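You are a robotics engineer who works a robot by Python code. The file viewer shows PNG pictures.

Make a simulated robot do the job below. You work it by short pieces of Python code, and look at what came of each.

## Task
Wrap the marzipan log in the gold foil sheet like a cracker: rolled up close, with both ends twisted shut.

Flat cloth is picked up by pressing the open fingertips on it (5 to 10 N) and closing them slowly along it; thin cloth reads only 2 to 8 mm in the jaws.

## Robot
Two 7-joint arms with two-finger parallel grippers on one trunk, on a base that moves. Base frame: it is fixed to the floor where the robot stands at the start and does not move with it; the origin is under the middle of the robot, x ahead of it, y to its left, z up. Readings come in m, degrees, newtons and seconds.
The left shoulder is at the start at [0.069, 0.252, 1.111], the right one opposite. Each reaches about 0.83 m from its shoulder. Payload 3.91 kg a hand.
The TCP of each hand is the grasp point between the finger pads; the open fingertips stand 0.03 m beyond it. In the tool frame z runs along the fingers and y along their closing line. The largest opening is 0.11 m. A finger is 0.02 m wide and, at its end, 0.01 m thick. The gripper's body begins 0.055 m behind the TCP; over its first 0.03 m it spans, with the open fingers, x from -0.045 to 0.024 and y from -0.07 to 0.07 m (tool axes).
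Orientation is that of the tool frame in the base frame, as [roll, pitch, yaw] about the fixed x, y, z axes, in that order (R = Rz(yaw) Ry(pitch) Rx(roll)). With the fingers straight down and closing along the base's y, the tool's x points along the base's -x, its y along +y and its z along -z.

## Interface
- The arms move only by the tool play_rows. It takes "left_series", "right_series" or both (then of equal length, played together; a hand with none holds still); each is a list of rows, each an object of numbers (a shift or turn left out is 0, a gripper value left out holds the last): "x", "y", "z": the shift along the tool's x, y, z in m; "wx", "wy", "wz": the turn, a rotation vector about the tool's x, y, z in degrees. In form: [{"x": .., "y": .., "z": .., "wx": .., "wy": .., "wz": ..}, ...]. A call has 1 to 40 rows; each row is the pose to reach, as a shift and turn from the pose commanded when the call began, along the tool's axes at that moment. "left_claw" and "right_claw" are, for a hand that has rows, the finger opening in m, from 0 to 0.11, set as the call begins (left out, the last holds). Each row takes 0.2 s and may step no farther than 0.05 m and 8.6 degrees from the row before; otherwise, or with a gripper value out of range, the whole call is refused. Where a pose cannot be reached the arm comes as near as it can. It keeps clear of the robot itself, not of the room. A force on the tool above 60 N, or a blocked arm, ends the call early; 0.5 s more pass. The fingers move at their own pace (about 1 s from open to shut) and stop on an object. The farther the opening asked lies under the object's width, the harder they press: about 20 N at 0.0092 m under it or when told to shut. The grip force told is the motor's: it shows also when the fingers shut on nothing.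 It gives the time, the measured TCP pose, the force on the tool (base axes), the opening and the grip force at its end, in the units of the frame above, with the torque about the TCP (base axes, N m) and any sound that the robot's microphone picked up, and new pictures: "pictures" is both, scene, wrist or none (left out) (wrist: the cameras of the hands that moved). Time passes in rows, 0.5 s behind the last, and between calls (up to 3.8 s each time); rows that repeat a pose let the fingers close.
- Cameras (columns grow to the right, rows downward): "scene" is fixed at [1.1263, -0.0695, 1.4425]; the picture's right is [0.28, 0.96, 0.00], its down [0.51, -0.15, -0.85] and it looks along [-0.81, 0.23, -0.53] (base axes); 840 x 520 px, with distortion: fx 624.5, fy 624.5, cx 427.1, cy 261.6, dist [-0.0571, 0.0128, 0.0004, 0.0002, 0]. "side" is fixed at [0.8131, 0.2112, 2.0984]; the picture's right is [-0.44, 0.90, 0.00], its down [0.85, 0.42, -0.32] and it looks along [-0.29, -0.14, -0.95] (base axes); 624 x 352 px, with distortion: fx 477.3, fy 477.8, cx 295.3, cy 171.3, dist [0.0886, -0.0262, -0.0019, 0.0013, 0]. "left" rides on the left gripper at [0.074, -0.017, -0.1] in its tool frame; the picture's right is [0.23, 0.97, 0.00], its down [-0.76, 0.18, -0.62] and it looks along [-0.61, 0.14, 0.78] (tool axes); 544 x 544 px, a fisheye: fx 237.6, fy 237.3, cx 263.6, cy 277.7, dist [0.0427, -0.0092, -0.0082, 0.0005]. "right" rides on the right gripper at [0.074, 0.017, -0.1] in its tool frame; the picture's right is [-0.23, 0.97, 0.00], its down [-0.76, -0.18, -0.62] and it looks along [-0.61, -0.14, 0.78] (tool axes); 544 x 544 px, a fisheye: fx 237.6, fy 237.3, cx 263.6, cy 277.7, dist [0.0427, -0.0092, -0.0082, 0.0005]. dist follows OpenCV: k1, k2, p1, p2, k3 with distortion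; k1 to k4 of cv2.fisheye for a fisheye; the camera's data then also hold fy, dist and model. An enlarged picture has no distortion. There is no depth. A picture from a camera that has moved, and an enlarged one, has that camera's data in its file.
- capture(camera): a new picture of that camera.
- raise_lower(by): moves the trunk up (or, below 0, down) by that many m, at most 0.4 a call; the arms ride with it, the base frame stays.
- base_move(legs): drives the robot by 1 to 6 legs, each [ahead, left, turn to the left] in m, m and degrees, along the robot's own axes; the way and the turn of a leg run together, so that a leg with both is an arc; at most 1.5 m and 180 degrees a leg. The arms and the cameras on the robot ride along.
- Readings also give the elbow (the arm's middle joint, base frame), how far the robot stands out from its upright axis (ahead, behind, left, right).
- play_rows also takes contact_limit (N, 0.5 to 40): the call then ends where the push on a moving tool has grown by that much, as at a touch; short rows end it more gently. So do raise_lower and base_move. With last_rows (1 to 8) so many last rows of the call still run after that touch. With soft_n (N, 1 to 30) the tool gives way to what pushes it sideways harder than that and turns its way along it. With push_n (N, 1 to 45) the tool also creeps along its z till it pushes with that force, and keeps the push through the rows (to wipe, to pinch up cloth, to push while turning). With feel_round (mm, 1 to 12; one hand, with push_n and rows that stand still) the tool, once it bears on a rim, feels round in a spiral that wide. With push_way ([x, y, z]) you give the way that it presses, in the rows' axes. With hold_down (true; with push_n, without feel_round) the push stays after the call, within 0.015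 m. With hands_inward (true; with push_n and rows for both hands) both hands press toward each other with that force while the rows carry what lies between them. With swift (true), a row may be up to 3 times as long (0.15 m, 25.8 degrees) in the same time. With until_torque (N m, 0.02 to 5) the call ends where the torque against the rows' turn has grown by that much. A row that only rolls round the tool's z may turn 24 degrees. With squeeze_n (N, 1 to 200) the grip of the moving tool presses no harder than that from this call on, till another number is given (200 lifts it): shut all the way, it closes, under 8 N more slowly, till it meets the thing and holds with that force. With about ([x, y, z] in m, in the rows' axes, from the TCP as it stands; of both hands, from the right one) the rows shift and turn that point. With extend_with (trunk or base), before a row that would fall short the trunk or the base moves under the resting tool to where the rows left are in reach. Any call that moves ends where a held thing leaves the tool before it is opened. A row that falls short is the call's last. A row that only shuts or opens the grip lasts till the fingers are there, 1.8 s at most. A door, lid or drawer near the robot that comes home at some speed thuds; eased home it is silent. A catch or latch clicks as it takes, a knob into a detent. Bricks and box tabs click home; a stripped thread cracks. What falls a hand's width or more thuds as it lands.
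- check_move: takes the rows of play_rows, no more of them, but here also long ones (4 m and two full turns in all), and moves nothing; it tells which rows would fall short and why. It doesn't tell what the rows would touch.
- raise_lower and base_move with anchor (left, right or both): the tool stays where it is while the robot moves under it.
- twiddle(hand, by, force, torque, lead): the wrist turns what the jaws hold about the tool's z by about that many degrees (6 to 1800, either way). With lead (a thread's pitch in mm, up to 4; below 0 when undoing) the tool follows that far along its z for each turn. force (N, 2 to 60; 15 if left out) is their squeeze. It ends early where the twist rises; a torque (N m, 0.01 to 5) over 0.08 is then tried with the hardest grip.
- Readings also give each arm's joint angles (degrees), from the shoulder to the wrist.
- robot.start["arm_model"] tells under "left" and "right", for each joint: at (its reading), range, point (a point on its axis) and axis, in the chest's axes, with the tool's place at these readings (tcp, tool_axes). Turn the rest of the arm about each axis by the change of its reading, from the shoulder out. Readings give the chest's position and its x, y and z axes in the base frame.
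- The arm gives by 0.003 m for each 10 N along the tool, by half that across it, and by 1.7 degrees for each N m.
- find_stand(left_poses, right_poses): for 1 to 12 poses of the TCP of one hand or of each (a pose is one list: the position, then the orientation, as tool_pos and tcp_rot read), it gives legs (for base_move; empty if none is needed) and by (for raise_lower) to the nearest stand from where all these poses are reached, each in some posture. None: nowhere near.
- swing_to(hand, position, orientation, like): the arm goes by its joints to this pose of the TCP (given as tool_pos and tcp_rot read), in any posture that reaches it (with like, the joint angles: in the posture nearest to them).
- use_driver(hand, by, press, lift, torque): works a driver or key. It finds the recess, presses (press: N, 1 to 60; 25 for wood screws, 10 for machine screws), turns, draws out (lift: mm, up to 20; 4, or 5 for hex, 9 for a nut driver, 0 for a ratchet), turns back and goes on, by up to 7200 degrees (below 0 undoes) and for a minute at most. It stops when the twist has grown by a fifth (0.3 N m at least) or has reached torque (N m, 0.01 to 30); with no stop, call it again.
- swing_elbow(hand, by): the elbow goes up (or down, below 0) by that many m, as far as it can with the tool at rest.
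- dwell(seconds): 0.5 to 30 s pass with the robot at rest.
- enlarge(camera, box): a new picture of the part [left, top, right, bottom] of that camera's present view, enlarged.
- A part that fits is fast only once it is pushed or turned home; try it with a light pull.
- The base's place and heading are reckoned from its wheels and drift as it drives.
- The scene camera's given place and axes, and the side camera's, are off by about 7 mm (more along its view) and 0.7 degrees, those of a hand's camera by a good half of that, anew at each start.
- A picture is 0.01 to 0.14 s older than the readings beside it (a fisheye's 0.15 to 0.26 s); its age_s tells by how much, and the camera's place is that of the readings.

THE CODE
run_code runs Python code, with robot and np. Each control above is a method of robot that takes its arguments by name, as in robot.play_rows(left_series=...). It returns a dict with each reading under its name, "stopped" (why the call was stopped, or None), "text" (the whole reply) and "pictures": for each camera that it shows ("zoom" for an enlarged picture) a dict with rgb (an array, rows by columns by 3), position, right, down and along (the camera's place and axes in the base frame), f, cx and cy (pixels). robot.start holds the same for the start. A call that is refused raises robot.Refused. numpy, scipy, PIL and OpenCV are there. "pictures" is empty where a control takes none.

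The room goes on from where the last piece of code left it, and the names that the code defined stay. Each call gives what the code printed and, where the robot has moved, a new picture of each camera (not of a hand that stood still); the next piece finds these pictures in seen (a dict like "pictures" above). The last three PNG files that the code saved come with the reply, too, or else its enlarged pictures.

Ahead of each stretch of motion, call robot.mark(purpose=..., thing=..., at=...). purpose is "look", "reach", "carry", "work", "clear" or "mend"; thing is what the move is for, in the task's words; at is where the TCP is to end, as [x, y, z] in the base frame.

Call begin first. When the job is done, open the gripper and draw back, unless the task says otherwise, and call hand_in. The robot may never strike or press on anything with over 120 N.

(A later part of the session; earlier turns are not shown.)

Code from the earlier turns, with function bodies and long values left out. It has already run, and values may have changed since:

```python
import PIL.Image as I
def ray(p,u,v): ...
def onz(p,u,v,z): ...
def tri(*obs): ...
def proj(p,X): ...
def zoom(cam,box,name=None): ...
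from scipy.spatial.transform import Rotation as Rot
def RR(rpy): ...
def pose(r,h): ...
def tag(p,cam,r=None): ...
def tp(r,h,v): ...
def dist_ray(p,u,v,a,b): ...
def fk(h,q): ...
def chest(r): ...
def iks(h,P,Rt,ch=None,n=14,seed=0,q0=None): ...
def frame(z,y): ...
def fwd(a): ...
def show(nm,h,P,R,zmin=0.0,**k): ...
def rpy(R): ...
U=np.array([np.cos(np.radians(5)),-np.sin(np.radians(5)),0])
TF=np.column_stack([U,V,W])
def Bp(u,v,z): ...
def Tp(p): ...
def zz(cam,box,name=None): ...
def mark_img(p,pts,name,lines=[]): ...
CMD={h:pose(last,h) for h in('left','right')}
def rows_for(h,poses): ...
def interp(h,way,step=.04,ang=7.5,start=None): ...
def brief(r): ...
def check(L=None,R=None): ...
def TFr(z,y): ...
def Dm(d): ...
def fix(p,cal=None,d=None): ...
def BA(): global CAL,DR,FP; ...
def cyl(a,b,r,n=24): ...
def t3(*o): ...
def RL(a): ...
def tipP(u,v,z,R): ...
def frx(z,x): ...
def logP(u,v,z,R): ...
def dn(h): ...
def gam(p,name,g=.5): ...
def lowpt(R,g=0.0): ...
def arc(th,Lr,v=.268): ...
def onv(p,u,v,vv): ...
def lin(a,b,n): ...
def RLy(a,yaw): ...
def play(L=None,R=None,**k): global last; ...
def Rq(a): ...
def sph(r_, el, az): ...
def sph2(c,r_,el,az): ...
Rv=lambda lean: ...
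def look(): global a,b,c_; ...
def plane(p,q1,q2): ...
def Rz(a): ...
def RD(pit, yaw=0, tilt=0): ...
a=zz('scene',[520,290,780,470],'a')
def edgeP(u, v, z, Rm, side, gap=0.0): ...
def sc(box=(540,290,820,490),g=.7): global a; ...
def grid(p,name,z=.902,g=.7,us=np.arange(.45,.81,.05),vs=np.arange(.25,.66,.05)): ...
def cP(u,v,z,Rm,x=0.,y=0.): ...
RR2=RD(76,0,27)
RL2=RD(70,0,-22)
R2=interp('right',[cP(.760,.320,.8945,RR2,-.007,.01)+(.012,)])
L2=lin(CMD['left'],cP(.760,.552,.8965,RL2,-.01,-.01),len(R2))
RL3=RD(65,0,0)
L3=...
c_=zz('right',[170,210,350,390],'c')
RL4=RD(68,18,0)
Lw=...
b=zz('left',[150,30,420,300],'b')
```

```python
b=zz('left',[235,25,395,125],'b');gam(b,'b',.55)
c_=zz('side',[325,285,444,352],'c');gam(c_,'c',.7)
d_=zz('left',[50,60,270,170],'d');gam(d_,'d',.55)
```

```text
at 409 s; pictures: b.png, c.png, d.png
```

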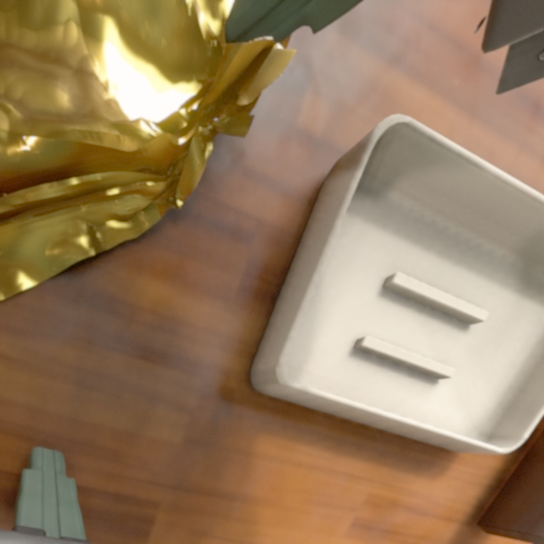

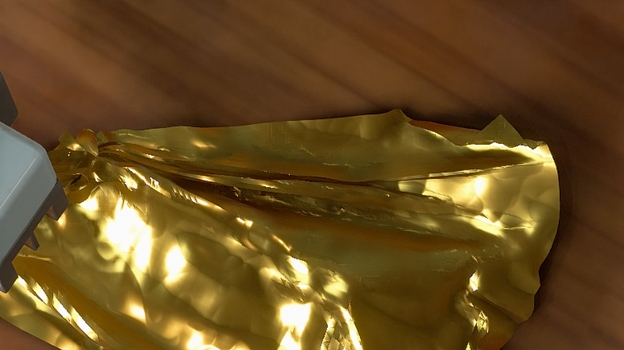

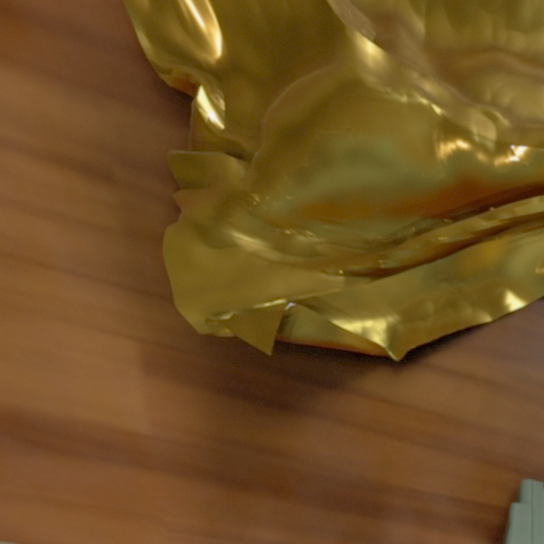

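```python
print('spike',t3((d_,398,360),(c_,400,110)),'D',t3((d_,270,354),(c_,500,114)))
def line_on(pa,qa,pb,q1,q2):
    o,n=plane(fix(pb),q1,q2);o2,d=ray(fix(pa),*qa);return Tp(o2+d*((o-o2)@n)/(d@n))
for q in[(2,300),(60,273),(130,238),(165,215)]: print(q,line_on(b,q,c_,(115,130),(390,113)))
print('pleat',[line_on(b,q,c_,(110,150),(330,185)) for q in[(2,195),(100,175)]])
print(Tp(fix(b)['position']))
```

```text
spike (array([0.6057, 0.4601, 0.8888]), [0.001, 0.001]) D (array([0.5881, 0.4946, 0.9218]), [0.0021, 0.0021])
(2, 300) [0.6361 0.4173 0.8862]
(60, 273) [0.6568 0.3871 0.8879]
(130, 238) [0.6804 0.3528 0.8919]
(165, 215) [0.6903 0.3387 0.8981]
pleat [array([0.6645, 0.42  , 0.9113]), array([0.6815, 0.3785, 0.9141])]
[0.563  0.3917 1.05  ]
at 409 s; pictures: none, as the robot has not moved
```

```python
print(robot.start['pictures'].keys())
s0=tag(dict(robot.start['pictures']['scene']),'scene');I.fromarray(s0['rgb']).save('a.png')
if 'side' in robot.start['pictures']:
    s1=tag(dict(robot.start['pictures']['side']),'side');I.fromarray(s1['rgb']).save('b.png')
```

```text
dict_keys(['scene', 'right', 'left', 'side'])
at 409 s; pictures: a.png, b.png
```

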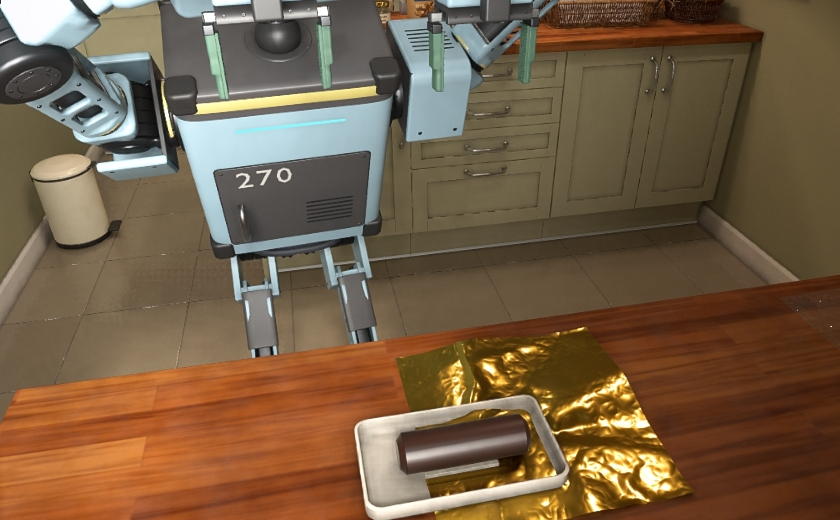

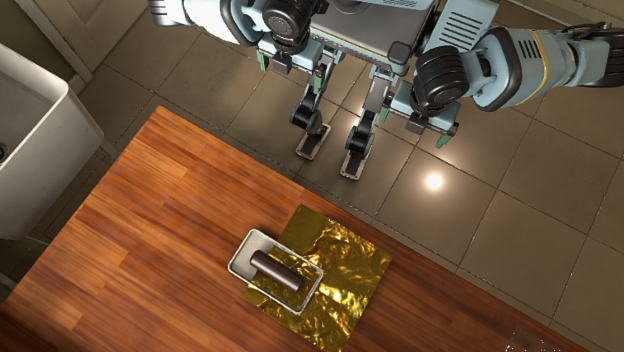

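```python
RG=Rz(24)@Rot.from_rotvec(U*np.radians(-10)).as_matrix()@RL(79)
print(np.round(TF.T@RG,2))
Lw=interp('left',[cP(.54,.378,.93,RD(68,0,0),-.01,0)+(.02,),tipP(.655,.388,.975,RG),tipP(.664,.385,.955,RG)],ang=8.4)
print(len(Lw),robot.check_move(left_series=rows_for('left',Lw))['text'][:300])
robot.mark(purpose='reach',thing='near edge of the gold foil sheet',at=list(map(float,Lw[-1][0])))
r=play(L=Lw,left_claw=.034)
b=zz('left',[190,170,370,350],'b');grid(b,'b',g=.6,z=.905,us=np.arange(.6,.8,.02),vs=np.arange(.3,.5,.02));gam(b,'c',.6)
```

```text
[[-0.4   0.88  0.24]
 [ 0.9   0.43 -0.08]
 [-0.17  0.19 -0.97]]
17 every row is in reach
t 412.5 stopped None
left uvz [0.6558 0.3872 0.9826] z [ 0.25 -0.08 -0.97] y [0.88 0.43 0.19] F [-0.6 -0.7  0.8] M [0.01 0.02 0.  ] gap 0.034 0.0 q [107.2, 21.5, -111.0, 92.3, 81.5, -62.0, 9.3]
right uvz [0.7611 0.3166 0.9325] z [ 0.25  0.44 -0.86] y [-0.   -0.89 -0.46] F [-1.7  0.7 11.9] M [0.1  0.08 0.02] gap 0.0 15.3 q [89.0, 8.8, -95.0, 52.5, -84.9, 48.0, 43.3]
  > left joints allow a turn about the tool's z of: [180.0, -170.0]
at 412 s; pictures: scene, left, side, b.png, c.png
```

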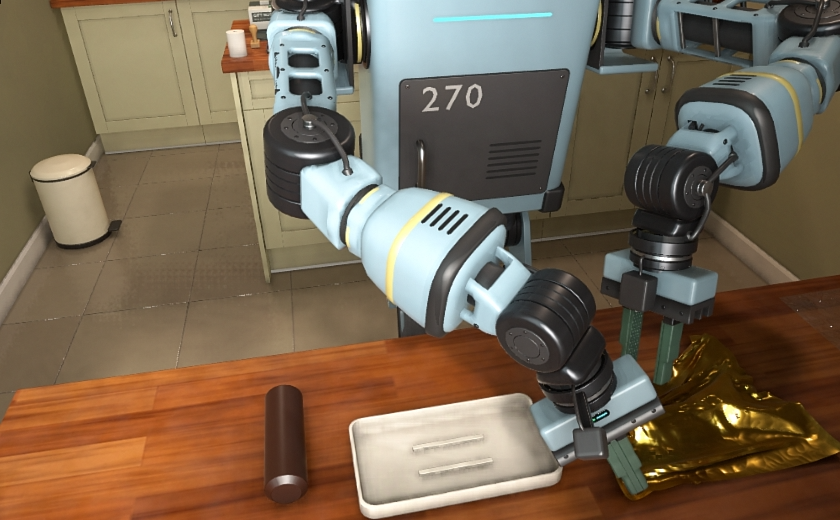

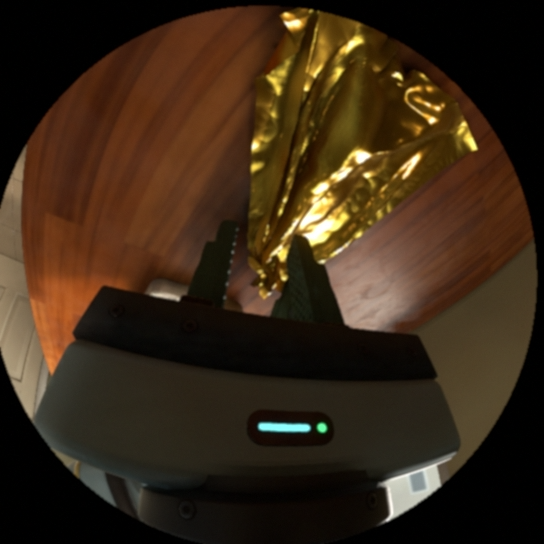

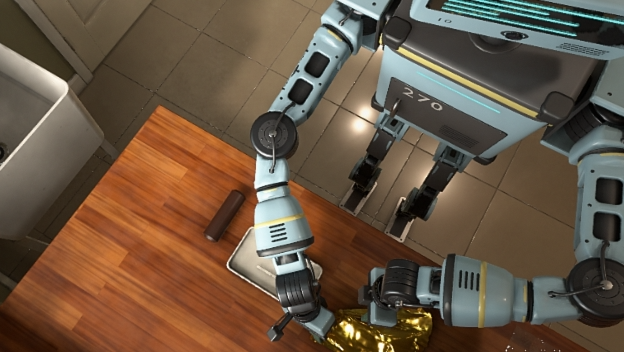

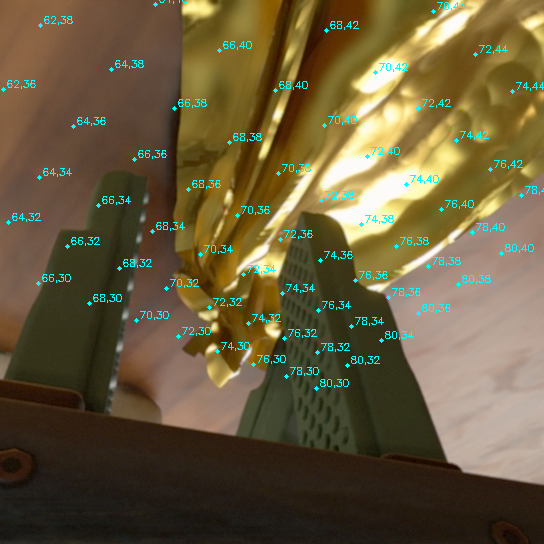

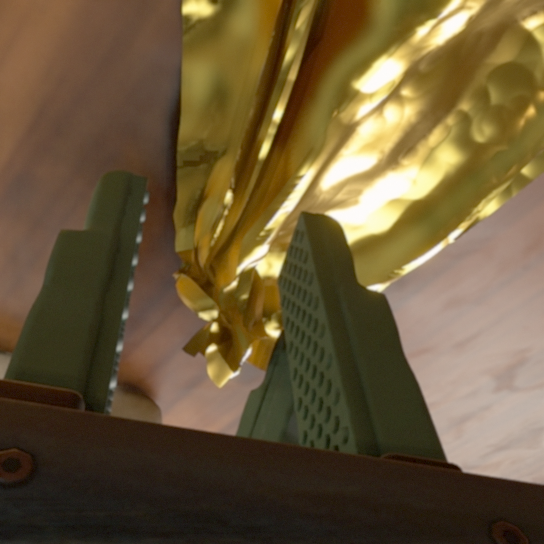

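```python
RG=Rz(31)@Rot.from_rotvec(U*np.radians(-4)).as_matrix()@RL(86)
Lw=interp('left',[tipP(.671,.386,.925,RG)+(.015,),tipP(.672,.386,.9025,RG)+(.008,)])
r=play(L=Lw)
r=play(L=[tipP(.672,.386,.9015,RG)]*4,left_claw=0.)
b=zz('left',[170,120,390,340],'b');gam(b,'b',.6)
```

```text
t 414.0 stopped None
left uvz [0.6677 0.3846 0.9319] z [ 0.1  -0.03 -0.99] y [0.85 0.52 0.07] F [-0.4  0.3  2.4] M [-0.    0.05 -0.01] gap 0.034 0.0 q [100.2, 15.4, -110.1, 77.1, 88.9, -65.9, 4.2]
right uvz [0.7611 0.3166 0.9324] z [ 0.24  0.45 -0.86] y [-0.   -0.89 -0.46] F [-1.9  1.  12.8] M [ 0.13  0.11 -0.01] gap 0.0 15.3 q [88.9, 8.7, -95.0, 52.4, -84.9, 48.0, 43.2]
  > left joints allow a turn about the tool's z of: [170.0, -160.0]
t 415.0 stopped None
left uvz [0.6675 0.3836 0.9312] z [ 0.1  -0.03 -0.99] y [0.85 0.52 0.07] F [-1.3  0.4  3.6] M [0.01 0.04 0.01] gap 0.0019 20.2 q [100.1, 15.4, -110.0, 77.1, 88.8, -65.7, 4.2]
right uvz [0.761  0.3166 0.9324] z [ 0.25  0.45 -0.86] y [-0.   -0.89 -0.46] F [-1.8  0.4 14. ] M [0.09 0.06 0.02] gap 0.0 16.0 q [88.9, 8.7, -95.0, 52.4, -84.9, 47.9, 43.2]
  > left_mean force: [-0.79, -0.59, 3.82]
  > right_mean force: [-1.68, 0.59, 13.71]
  > left joints allow a turn about the tool's z of: [170.0, -160.0]
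at 415 s; pictures: scene, left, side, b.png
```

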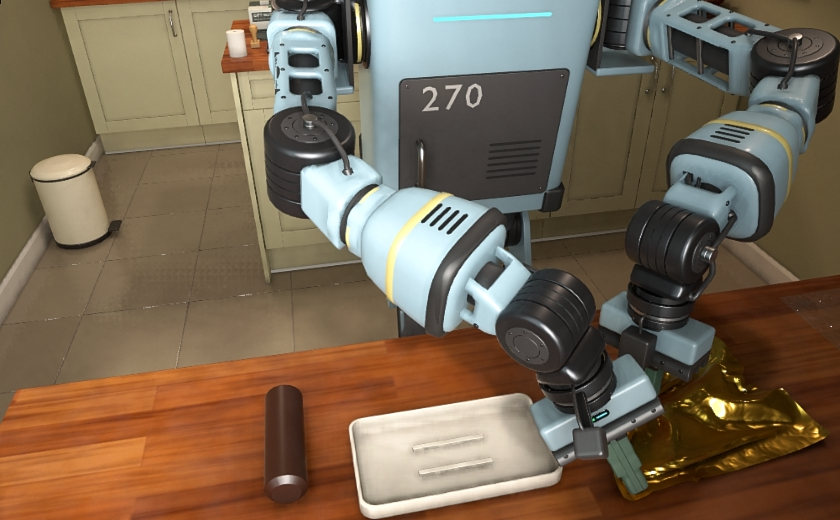

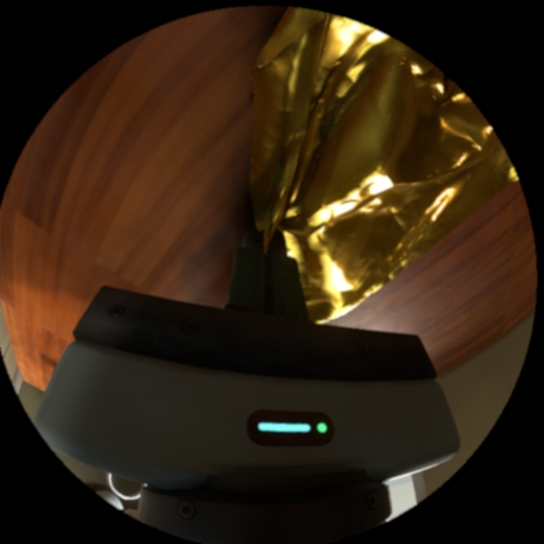

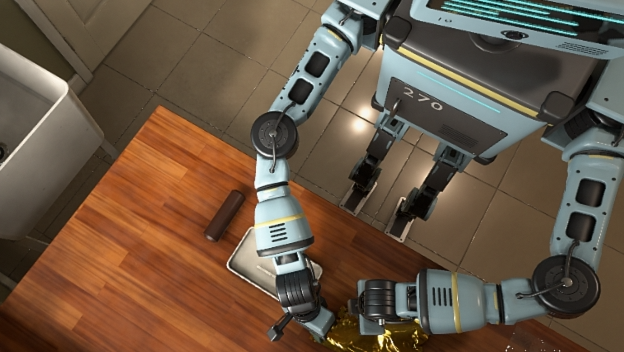

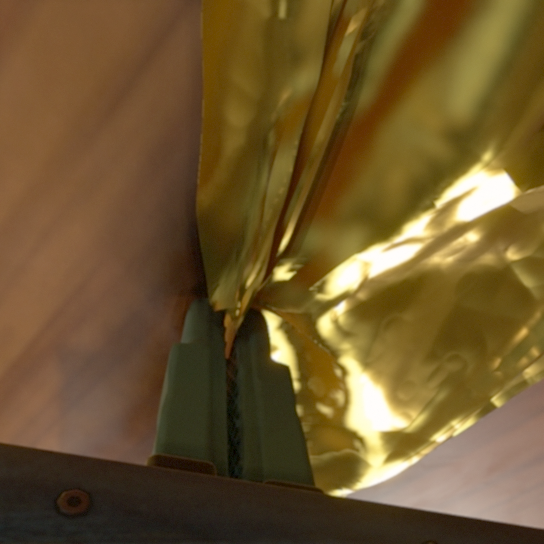

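```python
Lw=interp('left',[tipP(.66,.384,.912,Rz(27)@RL(82))+(.008,),tipP(.595,.372,.918,RLy(66,10))+(.009,)])
robot.mark(purpose='work',thing='gold foil sheet, opening its pleats',at=list(map(float,Lw[-1][0])))
r=play(L=Lw,R=[cP(.759,.320,.8895,RR2,-.007,.01)])
b=zz('left',[190,90,450,350],'b');gam(b,'b',.6)
c_=zz('side',[305,262,465,352],'c');gam(c_,'c',.7)
```

```text
t 417.8 stopped None
left uvz [0.5891 0.3681 0.9435] z [ 0.42  0.06 -0.9 ] y [0.89 0.16 0.43] F [18.9 -4.9 -2.2] M [-0.1  -0.45  0.06] gap 0.0022 19.4 q [109.0, 14.0, -120.9, 106.9, 61.3, -67.3, 24.0]
right uvz [0.7554 0.3184 0.9321] z [ 0.23  0.45 -0.86] y [-0.   -0.89 -0.46] F [-13.3   0.4  21.6] M [0.17 0.44 0.11] gap 0.0 15.6 q [89.1, 9.2, -94.9, 53.8, -84.5, 48.3, 43.7]
  > left joints allow a turn about the tool's z of: [210.0, -220.0]
  > right joints allow a turn about the tool's z of: [130.0, -210.0]
at 418 s; pictures: scene, right, left, side, b.png, c.png
```

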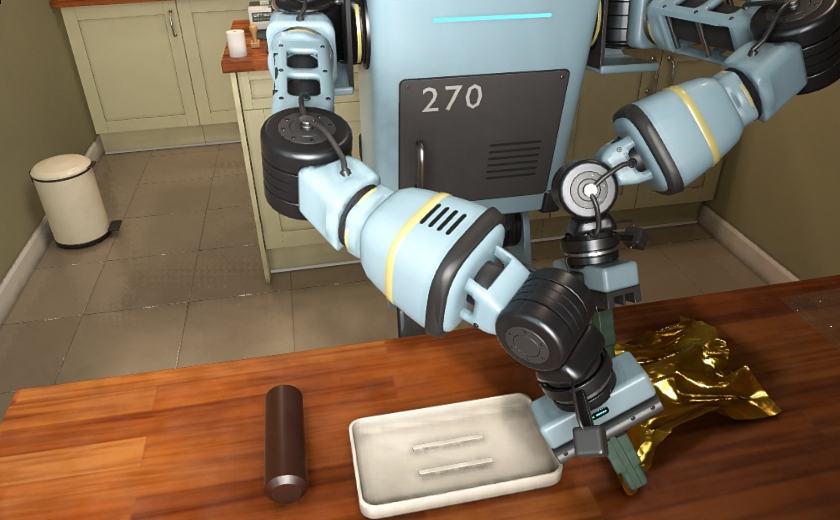

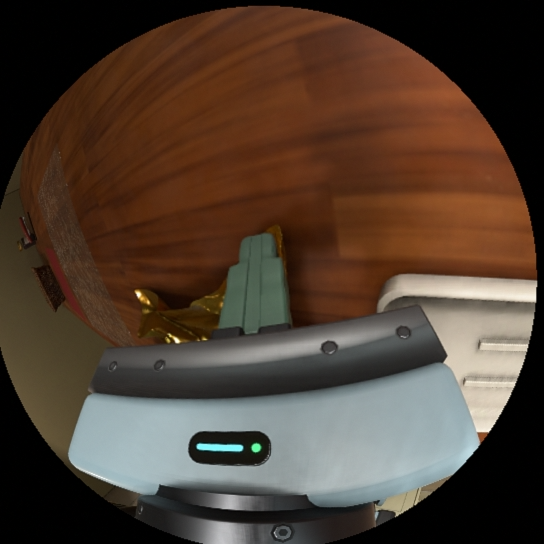

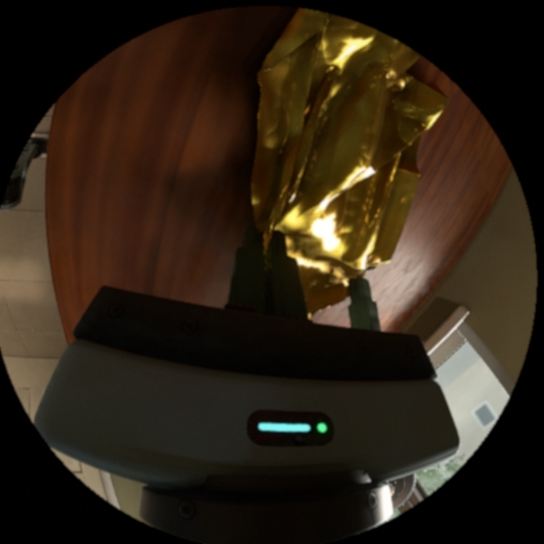

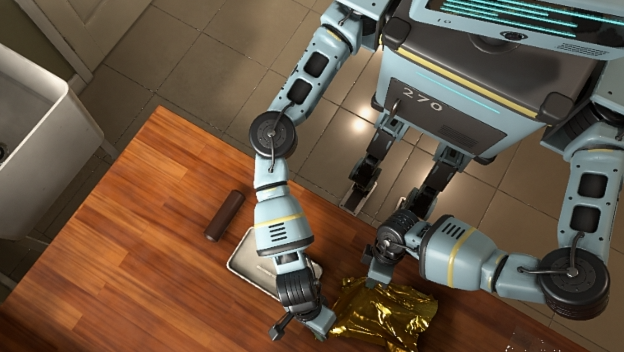

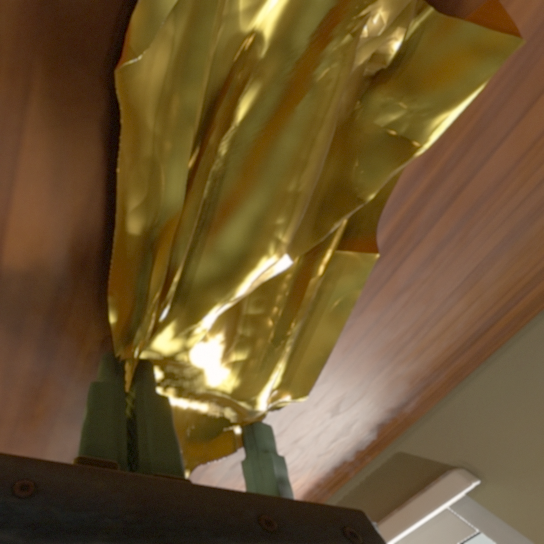

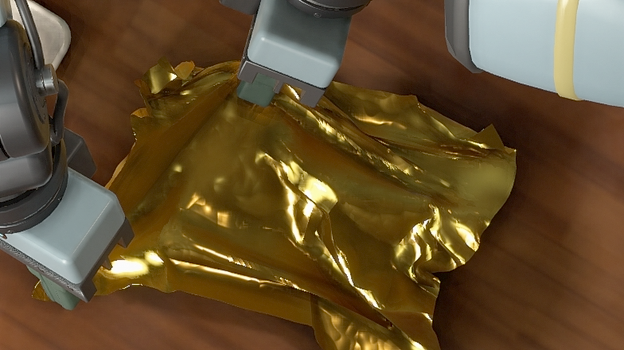

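```python
r=play(L=[tipP(.603,.370,.913,RLy(66,10)),tipP(.607,.369,.910,RLy(66,10))],R=[cP(.759,.320,.896,RR2,-.007,.01),cP(.759,.320,.901,RR2,-.007,.01)])
Lw=[CMD['left']]+interp('left',[tipP(.598,.372,.945,RLy(66,10))+(.02,),tipP(.545,.47,.99,RLy(62,0))])
Rw=interp('right',[cP(.755,.318,.93,RR2,-.007,.01)+(.015,),cP(.735,.33,1.01,RD(62,15,20),-.007,.01)])
robot.mark(purpose='reach',thing='left side of the gold foil sheet',at=list(map(float,Lw[-1][0])))
r=play(L=Lw,R=Rw,left_claw=.018)
b=zz('right',[90,140,330,380],'b');gam(b,'b',.6)
c_=zz('left',[190,60,450,320],'c');gam(c_,'c',.6)
```

```text
t 419.7 stopped None
left uvz [0.594  0.3668 0.9347] z [ 0.4   0.07 -0.91] y [0.9  0.16 0.4 ] F [ 0.2 -0.8  0.1] M [ 0.01 -0.03  0.01] gap 0.0016 19.8 q [107.9, 13.4, -120.8, 104.5, 62.9, -66.6, 21.7]
right uvz [0.7599 0.3142 0.9346] z [ 0.24  0.44 -0.87] y [-0.   -0.89 -0.45] F [-0.1  0.1  0.1] M [-0.03  0.01 -0.01] gap 0.0 15.8 q [89.7, 9.5, -95.4, 54.3, -85.5, 48.3, 44.8]
  > left joints allow a turn about the tool's z of: [200.0, -220.0]
  > right joints allow a turn about the tool's z of: [130.0, -210.0]
t 422.3 stopped None
left uvz [0.5285 0.4694 1.0133] z [ 0.47 -0.01 -0.88] y [ 0.88 -0.    0.47] F [-1.  -0.9  0.2] M [-0.03  0.04  0.01] gap 0.0177 0.0 q [121.3, 36.2, -125.0, 134.3, 55.1, -67.7, 17.2]
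right uvz [0.7266 0.3286 1.0396] z [ 0.38  0.41 -0.83] y [ 0.24 -0.91 -0.34] F [-0.1 -0.4 -0.6] M [-0.    0.02  0.03] gap 0.0 15.8 q [102.6, 16.4, -100.1, 78.3, -97.3, 48.1, 56.5]
  > left joints allow a turn about the tool's z of: [200.0, -200.0]
  > right joints allow a turn about the tool's z of: [120.0, -230.0]
at 422 s; pictures: scene, right, left, side, b.png, c.png
```

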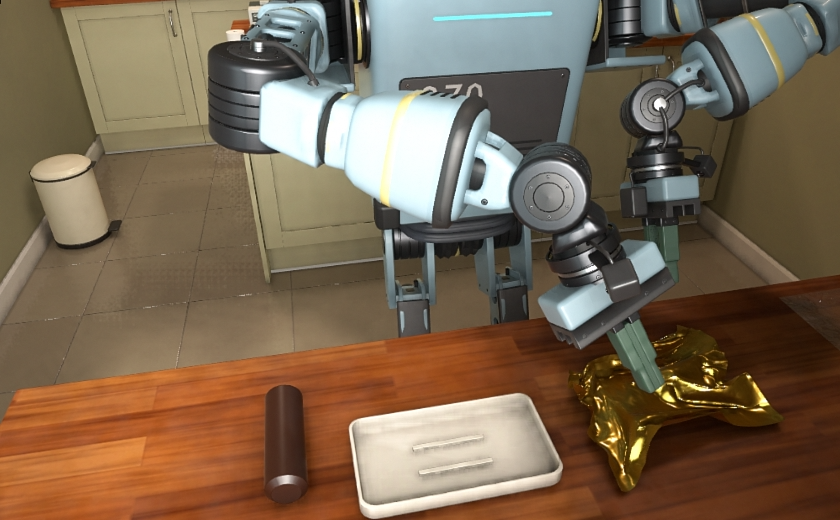

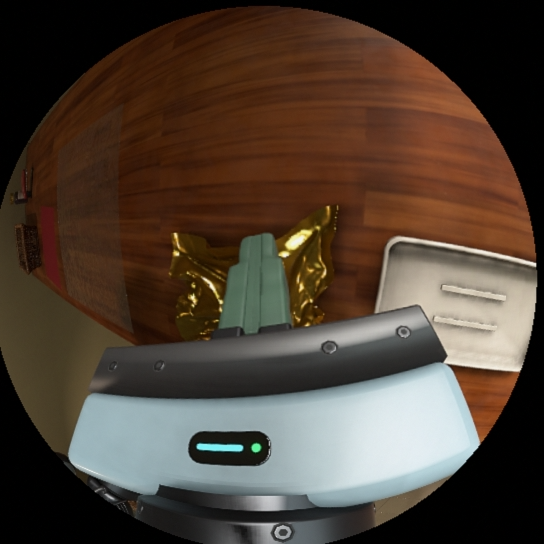

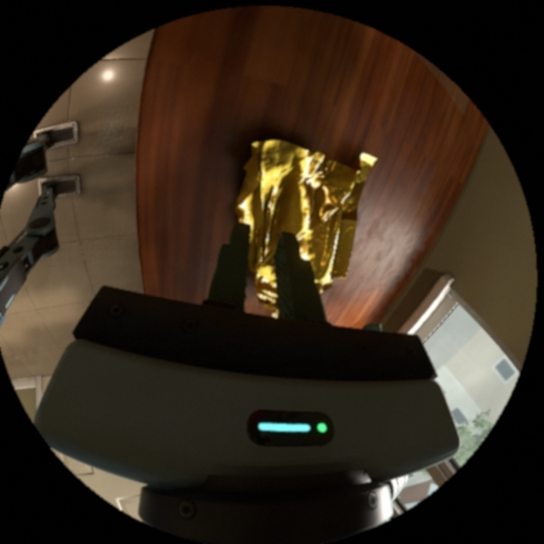

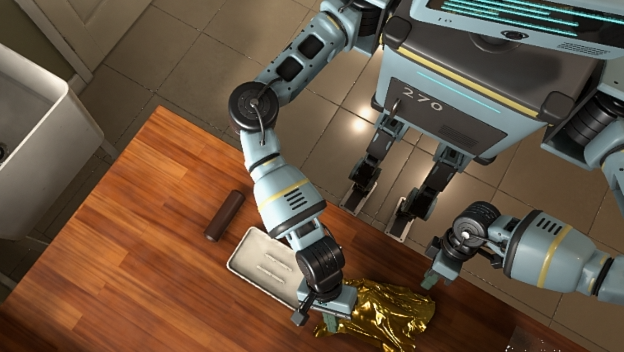

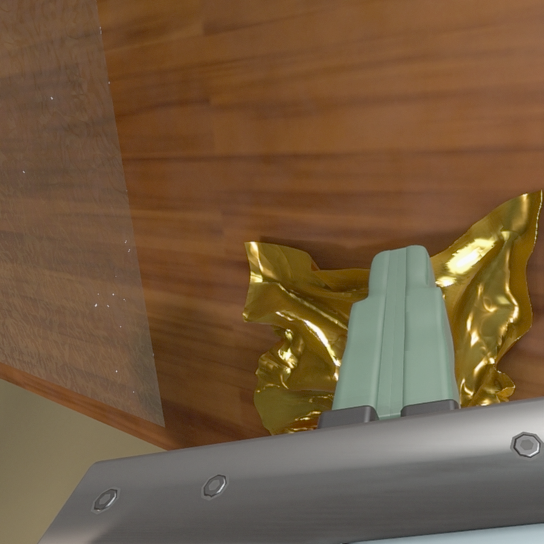

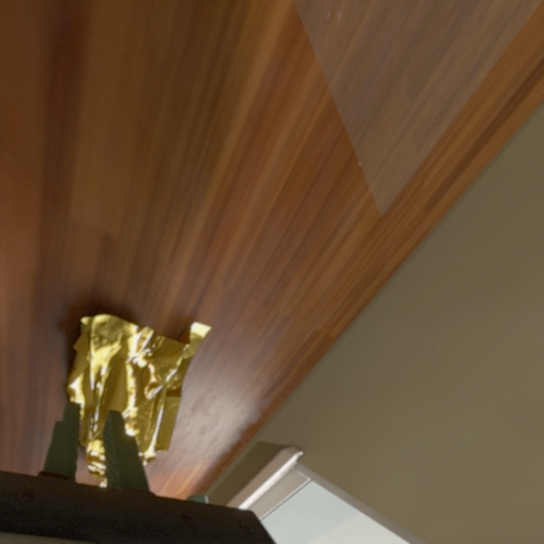

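```python
sc((555,310,795,500))
b=zz('side',[335,272,477,352],'b');gam(b,'b',.7)
c_=zz('left',[225,130,385,290],'c');gam(c_,'c',.8)
```

```text
at 422 s; pictures: a.png, b.png, c.png
```

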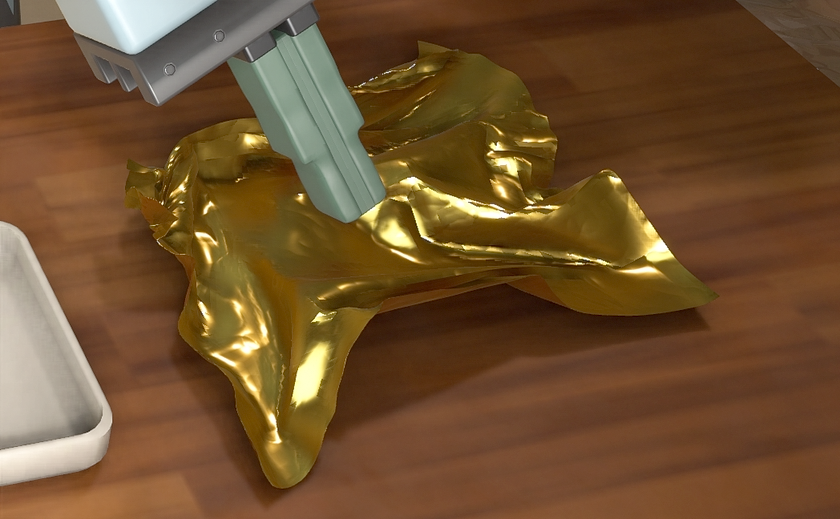

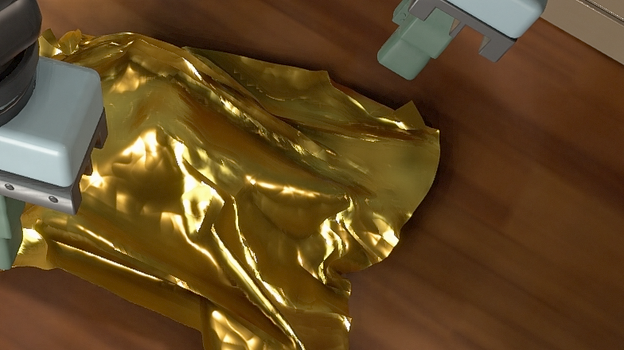

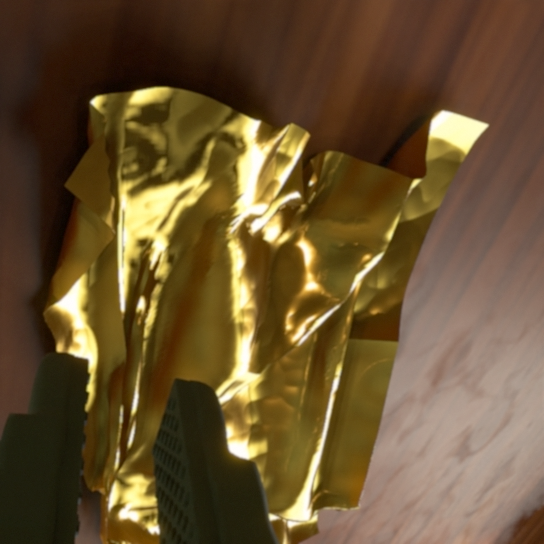

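```python
grid(b,'b',z=.905,us=np.arange(.52,.8,.03),vs=np.arange(.3,.6,.03))
grid(c_,'c',z=.905,g=.8,us=np.arange(.52,.8,.03),vs=np.arange(.3,.6,.03))
grid(a,'a',z=.905,us=np.arange(.52,.8,.03),vs=np.arange(.3,.6,.03))
print('spike',t3((b,326,72),(c_,43,315)),'D',t3((b,412,101),(c_,64,186)),t3((a,418,40),(c_,64,186)),'C',t3((a,717,297),(c_,489,124)))
print('far arch',t3((a,510,281),(c_,399,341)),t3((b,200,330),(c_,399,341)))
```

```text
spike (array([0.5617, 0.4517, 0.9076]), [0.0023, 0.0023]) D (array([0.5547, 0.4957, 0.9218]), [0.0025, 0.0025]) (array([0.5551, 0.4955, 0.9215]), [0.0025, 0.0025]) C (array([0.7303, 0.5315, 0.9126]), [0.002, 0.002])
far arch (array([0.7161, 0.4462, 0.9277]), [0.0035, 0.0035]) (array([0.7171, 0.4511, 0.9297]), [0.0018, 0.0018])
at 422 s; pictures: b.png, c.png, a.png
```

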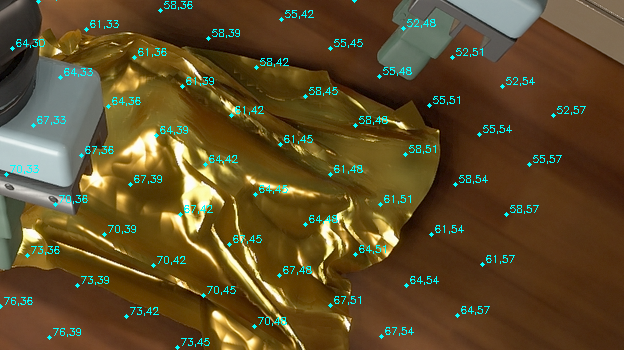

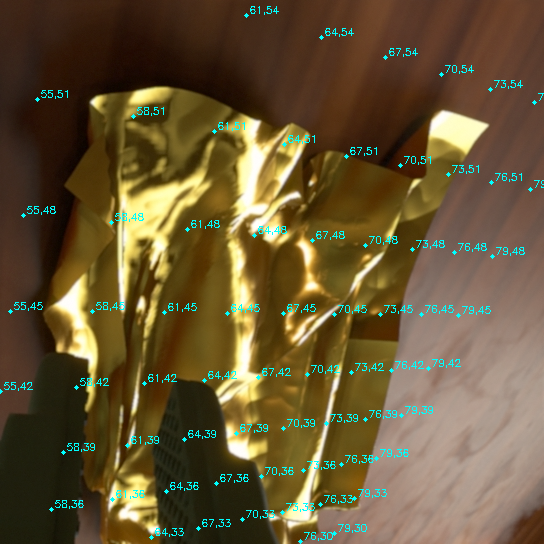

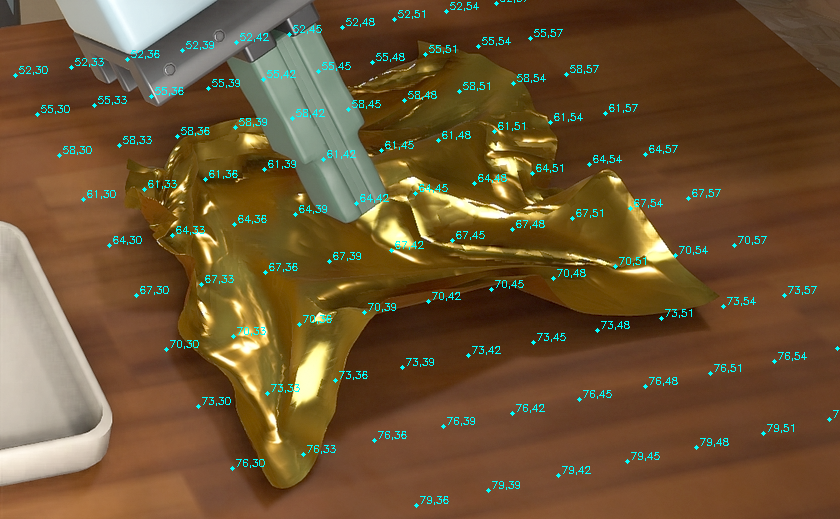

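```python
RR3=RD(62,38,0);RL5=RLy(50,5)
Rw=interp('right',[cP(.702,.425,.975,RR3,-.01,0),cP(.701,.43,.925,RR3,-.01,0)+(.018,),cP(.701,.43,.893,RR3,-.01,0)+(.008,)])
Lw=interp('left',[cP(.583,.44,.95,RL5,0,-.01),cP(.584,.44,.918,RL5,0,-.01)+(.016,),cP(.584,.44,.893,RL5,0,-.01)+(.008,)])
print(np.round(TF.T@RL5,2))
n=max(len(Lw),len(Rw));Lw=[CMD['left']]*(n-len(Lw))+Lw;Rw=[CMD['right']]*(n-len(Rw))+Rw
R2=lin(Rw[-1],cP(.762,.43,.893,RR3,-.01,0),8);L2=lin(Lw[-1],cP(.535,.44,.893,RL5,0,-.01),8)
print(n,robot.check_move(left_series=rows_for('left',Lw+L2),right_series=rows_for('right',Rw+R2))['text'][:500])
```

```text
[[-0.09  0.76  0.64]
 [ 1.    0.07  0.06]
 [ 0.    0.64 -0.77]]
12 every row is in reach
at 422 s; pictures: scene, side
```

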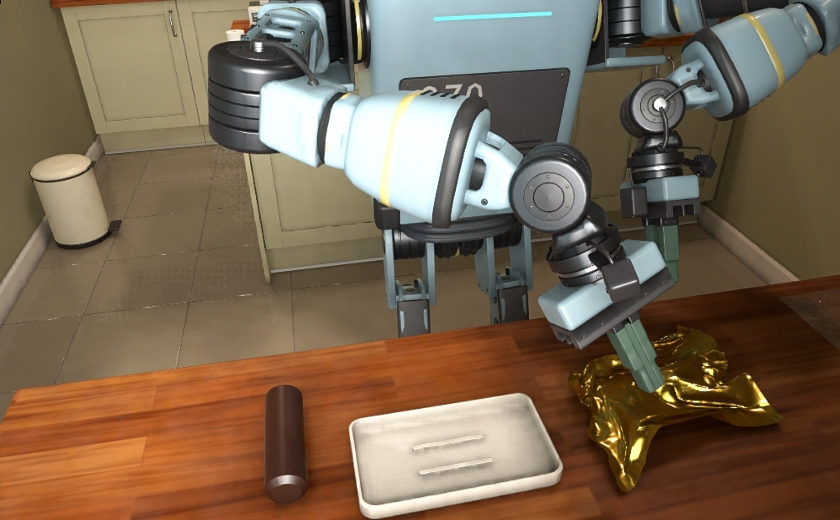

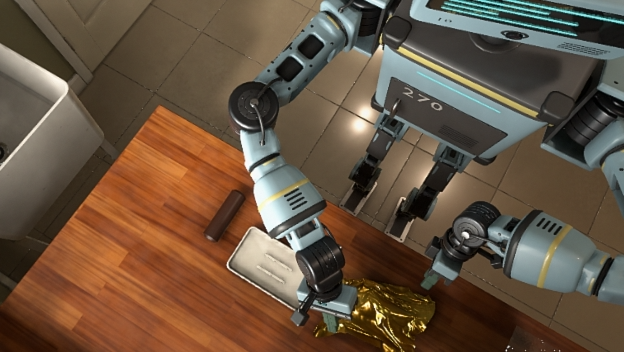

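```python
Lw=interp('left',[cP(.583,.44,.95,RL5,0,-.01),cP(.584,.44,.918,RL5,0,-.01)+(.016,),cP(.584,.44,.893,RL5,0,-.01)+(.008,)])
robot.mark(purpose='work',thing='gold foil sheet, opening its pleats',at=list(map(float,L2[-1][0])))
r=play(L=Lw,R=Rw,left_claw=0.)
c_=zz('left',[200,150,370,320],'c');gam(c_,'c',.7)
b=zz('right',[160,160,360,360],'b');gam(b,'b',.6)
```

```text
t 425.0 stopped None
left uvz [0.5702 0.4389 0.9302] z [ 0.66  0.06 -0.75] y [0.75 0.06 0.66] F [ 0.3  4.9 21.4] M [ 0.18 -0.27  0.04] gap 0.0003 15.3 q [103.5, 25.1, -126.5, 121.4, 30.8, -76.7, 31.8]
right uvz [0.6969 0.4308 0.9308] z [ 0.37  0.29 -0.88] y [ 0.61 -0.79 -0.  ] F [-2.7 -3.2 19.7] M [-0.02  0.01 -0.01] gap 0.0 15.5 q [94.5, -4.7, -108.2, 60.8, -105.2, 47.4, 37.7]
  > left joints allow a turn about the tool's z of: [220.0, -240.0]
  > right joints allow a turn about the tool's z of: [140.0, -210.0]
at 425 s; pictures: scene, right, left, side, c.png, b.png
```

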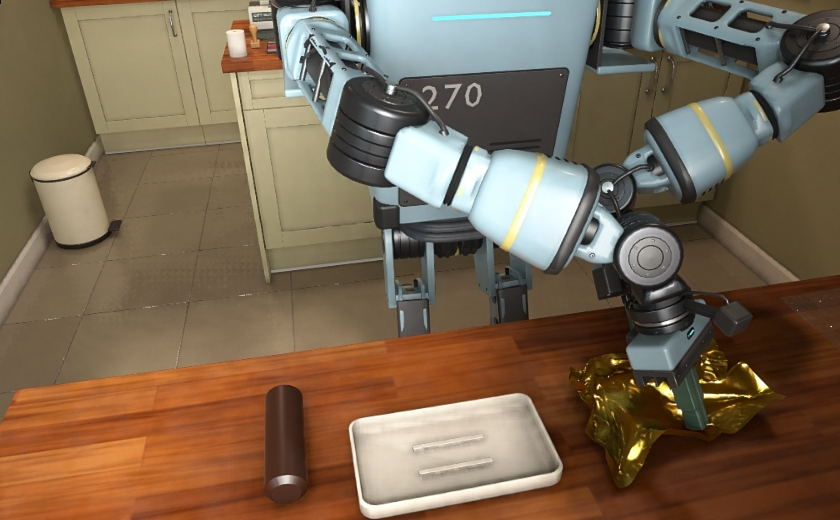

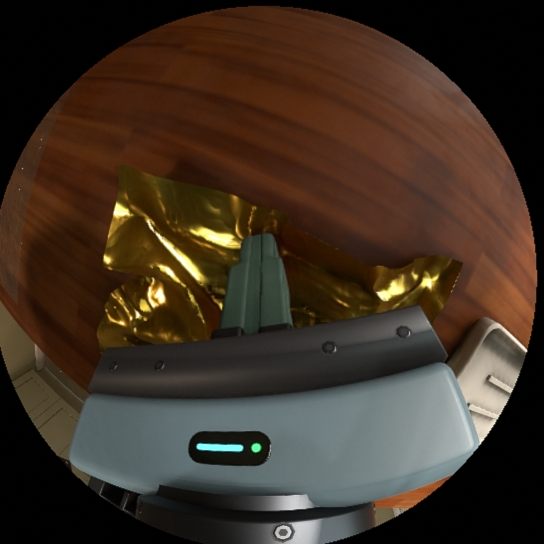

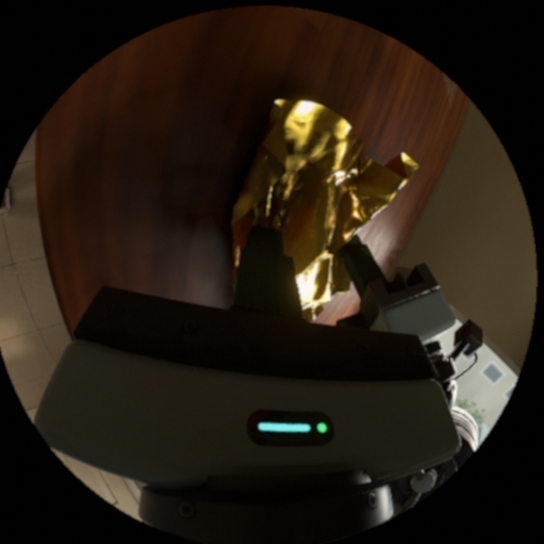

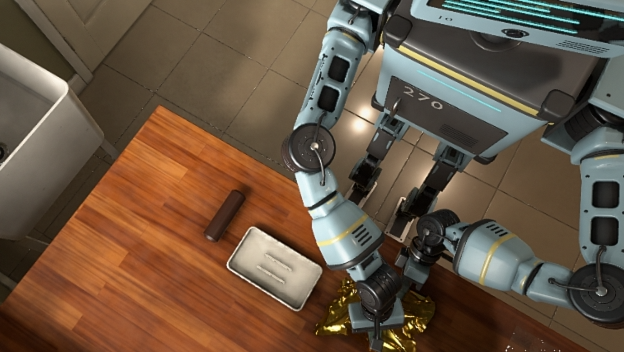

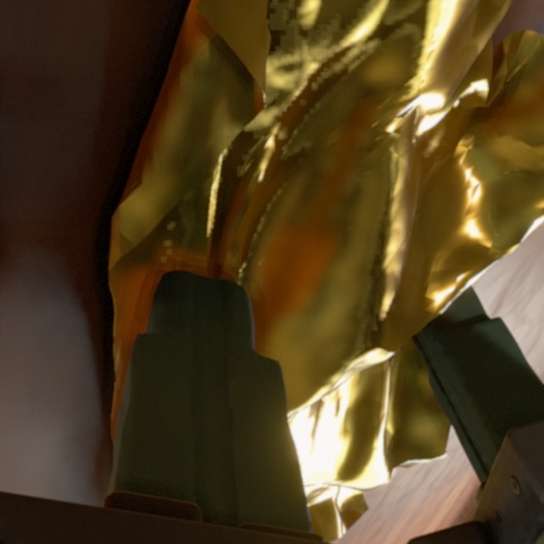

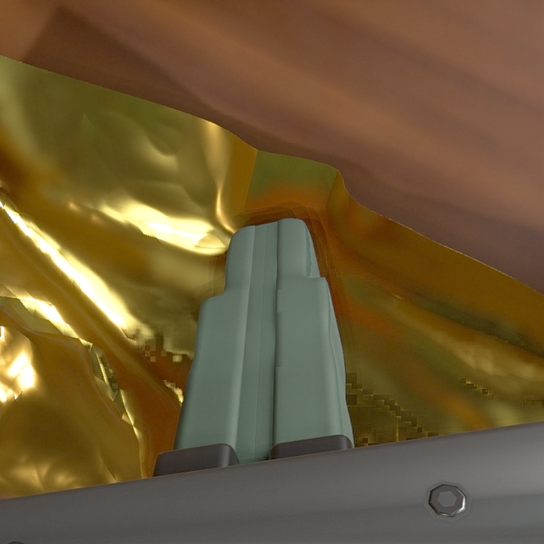

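```python
R2=lin(CMD['right'],cP(.757,.43,.893,RR3,-.01,0),9);L2=lin(CMD['left'],cP(.535,.44,.893,RL5,0,-.01),9)
r=play(L=L2,R=R2)
c_=zz('left',[200,100,450,350],'c');gam(c_,'c',.7)
b=zz('side',[310,262,470,352],'b');gam(b,'b',.7)
sc((550,290,840,520))
```

```text
t 427.5 stopped None
left uvz [0.5279 0.4367 0.9289] z [ 0.67  0.05 -0.74] y [0.74 0.06 0.67] F [10.3 -1.6 16.4] M [ 0.05 -0.48 -0.05] gap 0.0003 15.7 q [101.3, 24.8, -126.7, 128.8, 27.1, -84.6, 36.6]
right uvz [0.7496 0.4309 0.9314] z [ 0.36  0.3  -0.88] y [ 0.62 -0.79 -0.01] F [-11.9   0.1  19.8] M [0.09 0.3  0.04] gap 0.0 15.2 q [90.5, -12.6, -102.5, 36.7, -95.4, 48.1, 15.6]
  > left joints allow a turn about the tool's z of: [230.0, -230.0]
  > right joints allow a turn about the tool's z of: [160.0, -180.0]
at 428 s; pictures: scene, right, left, side, c.png, b.png, a.png
```

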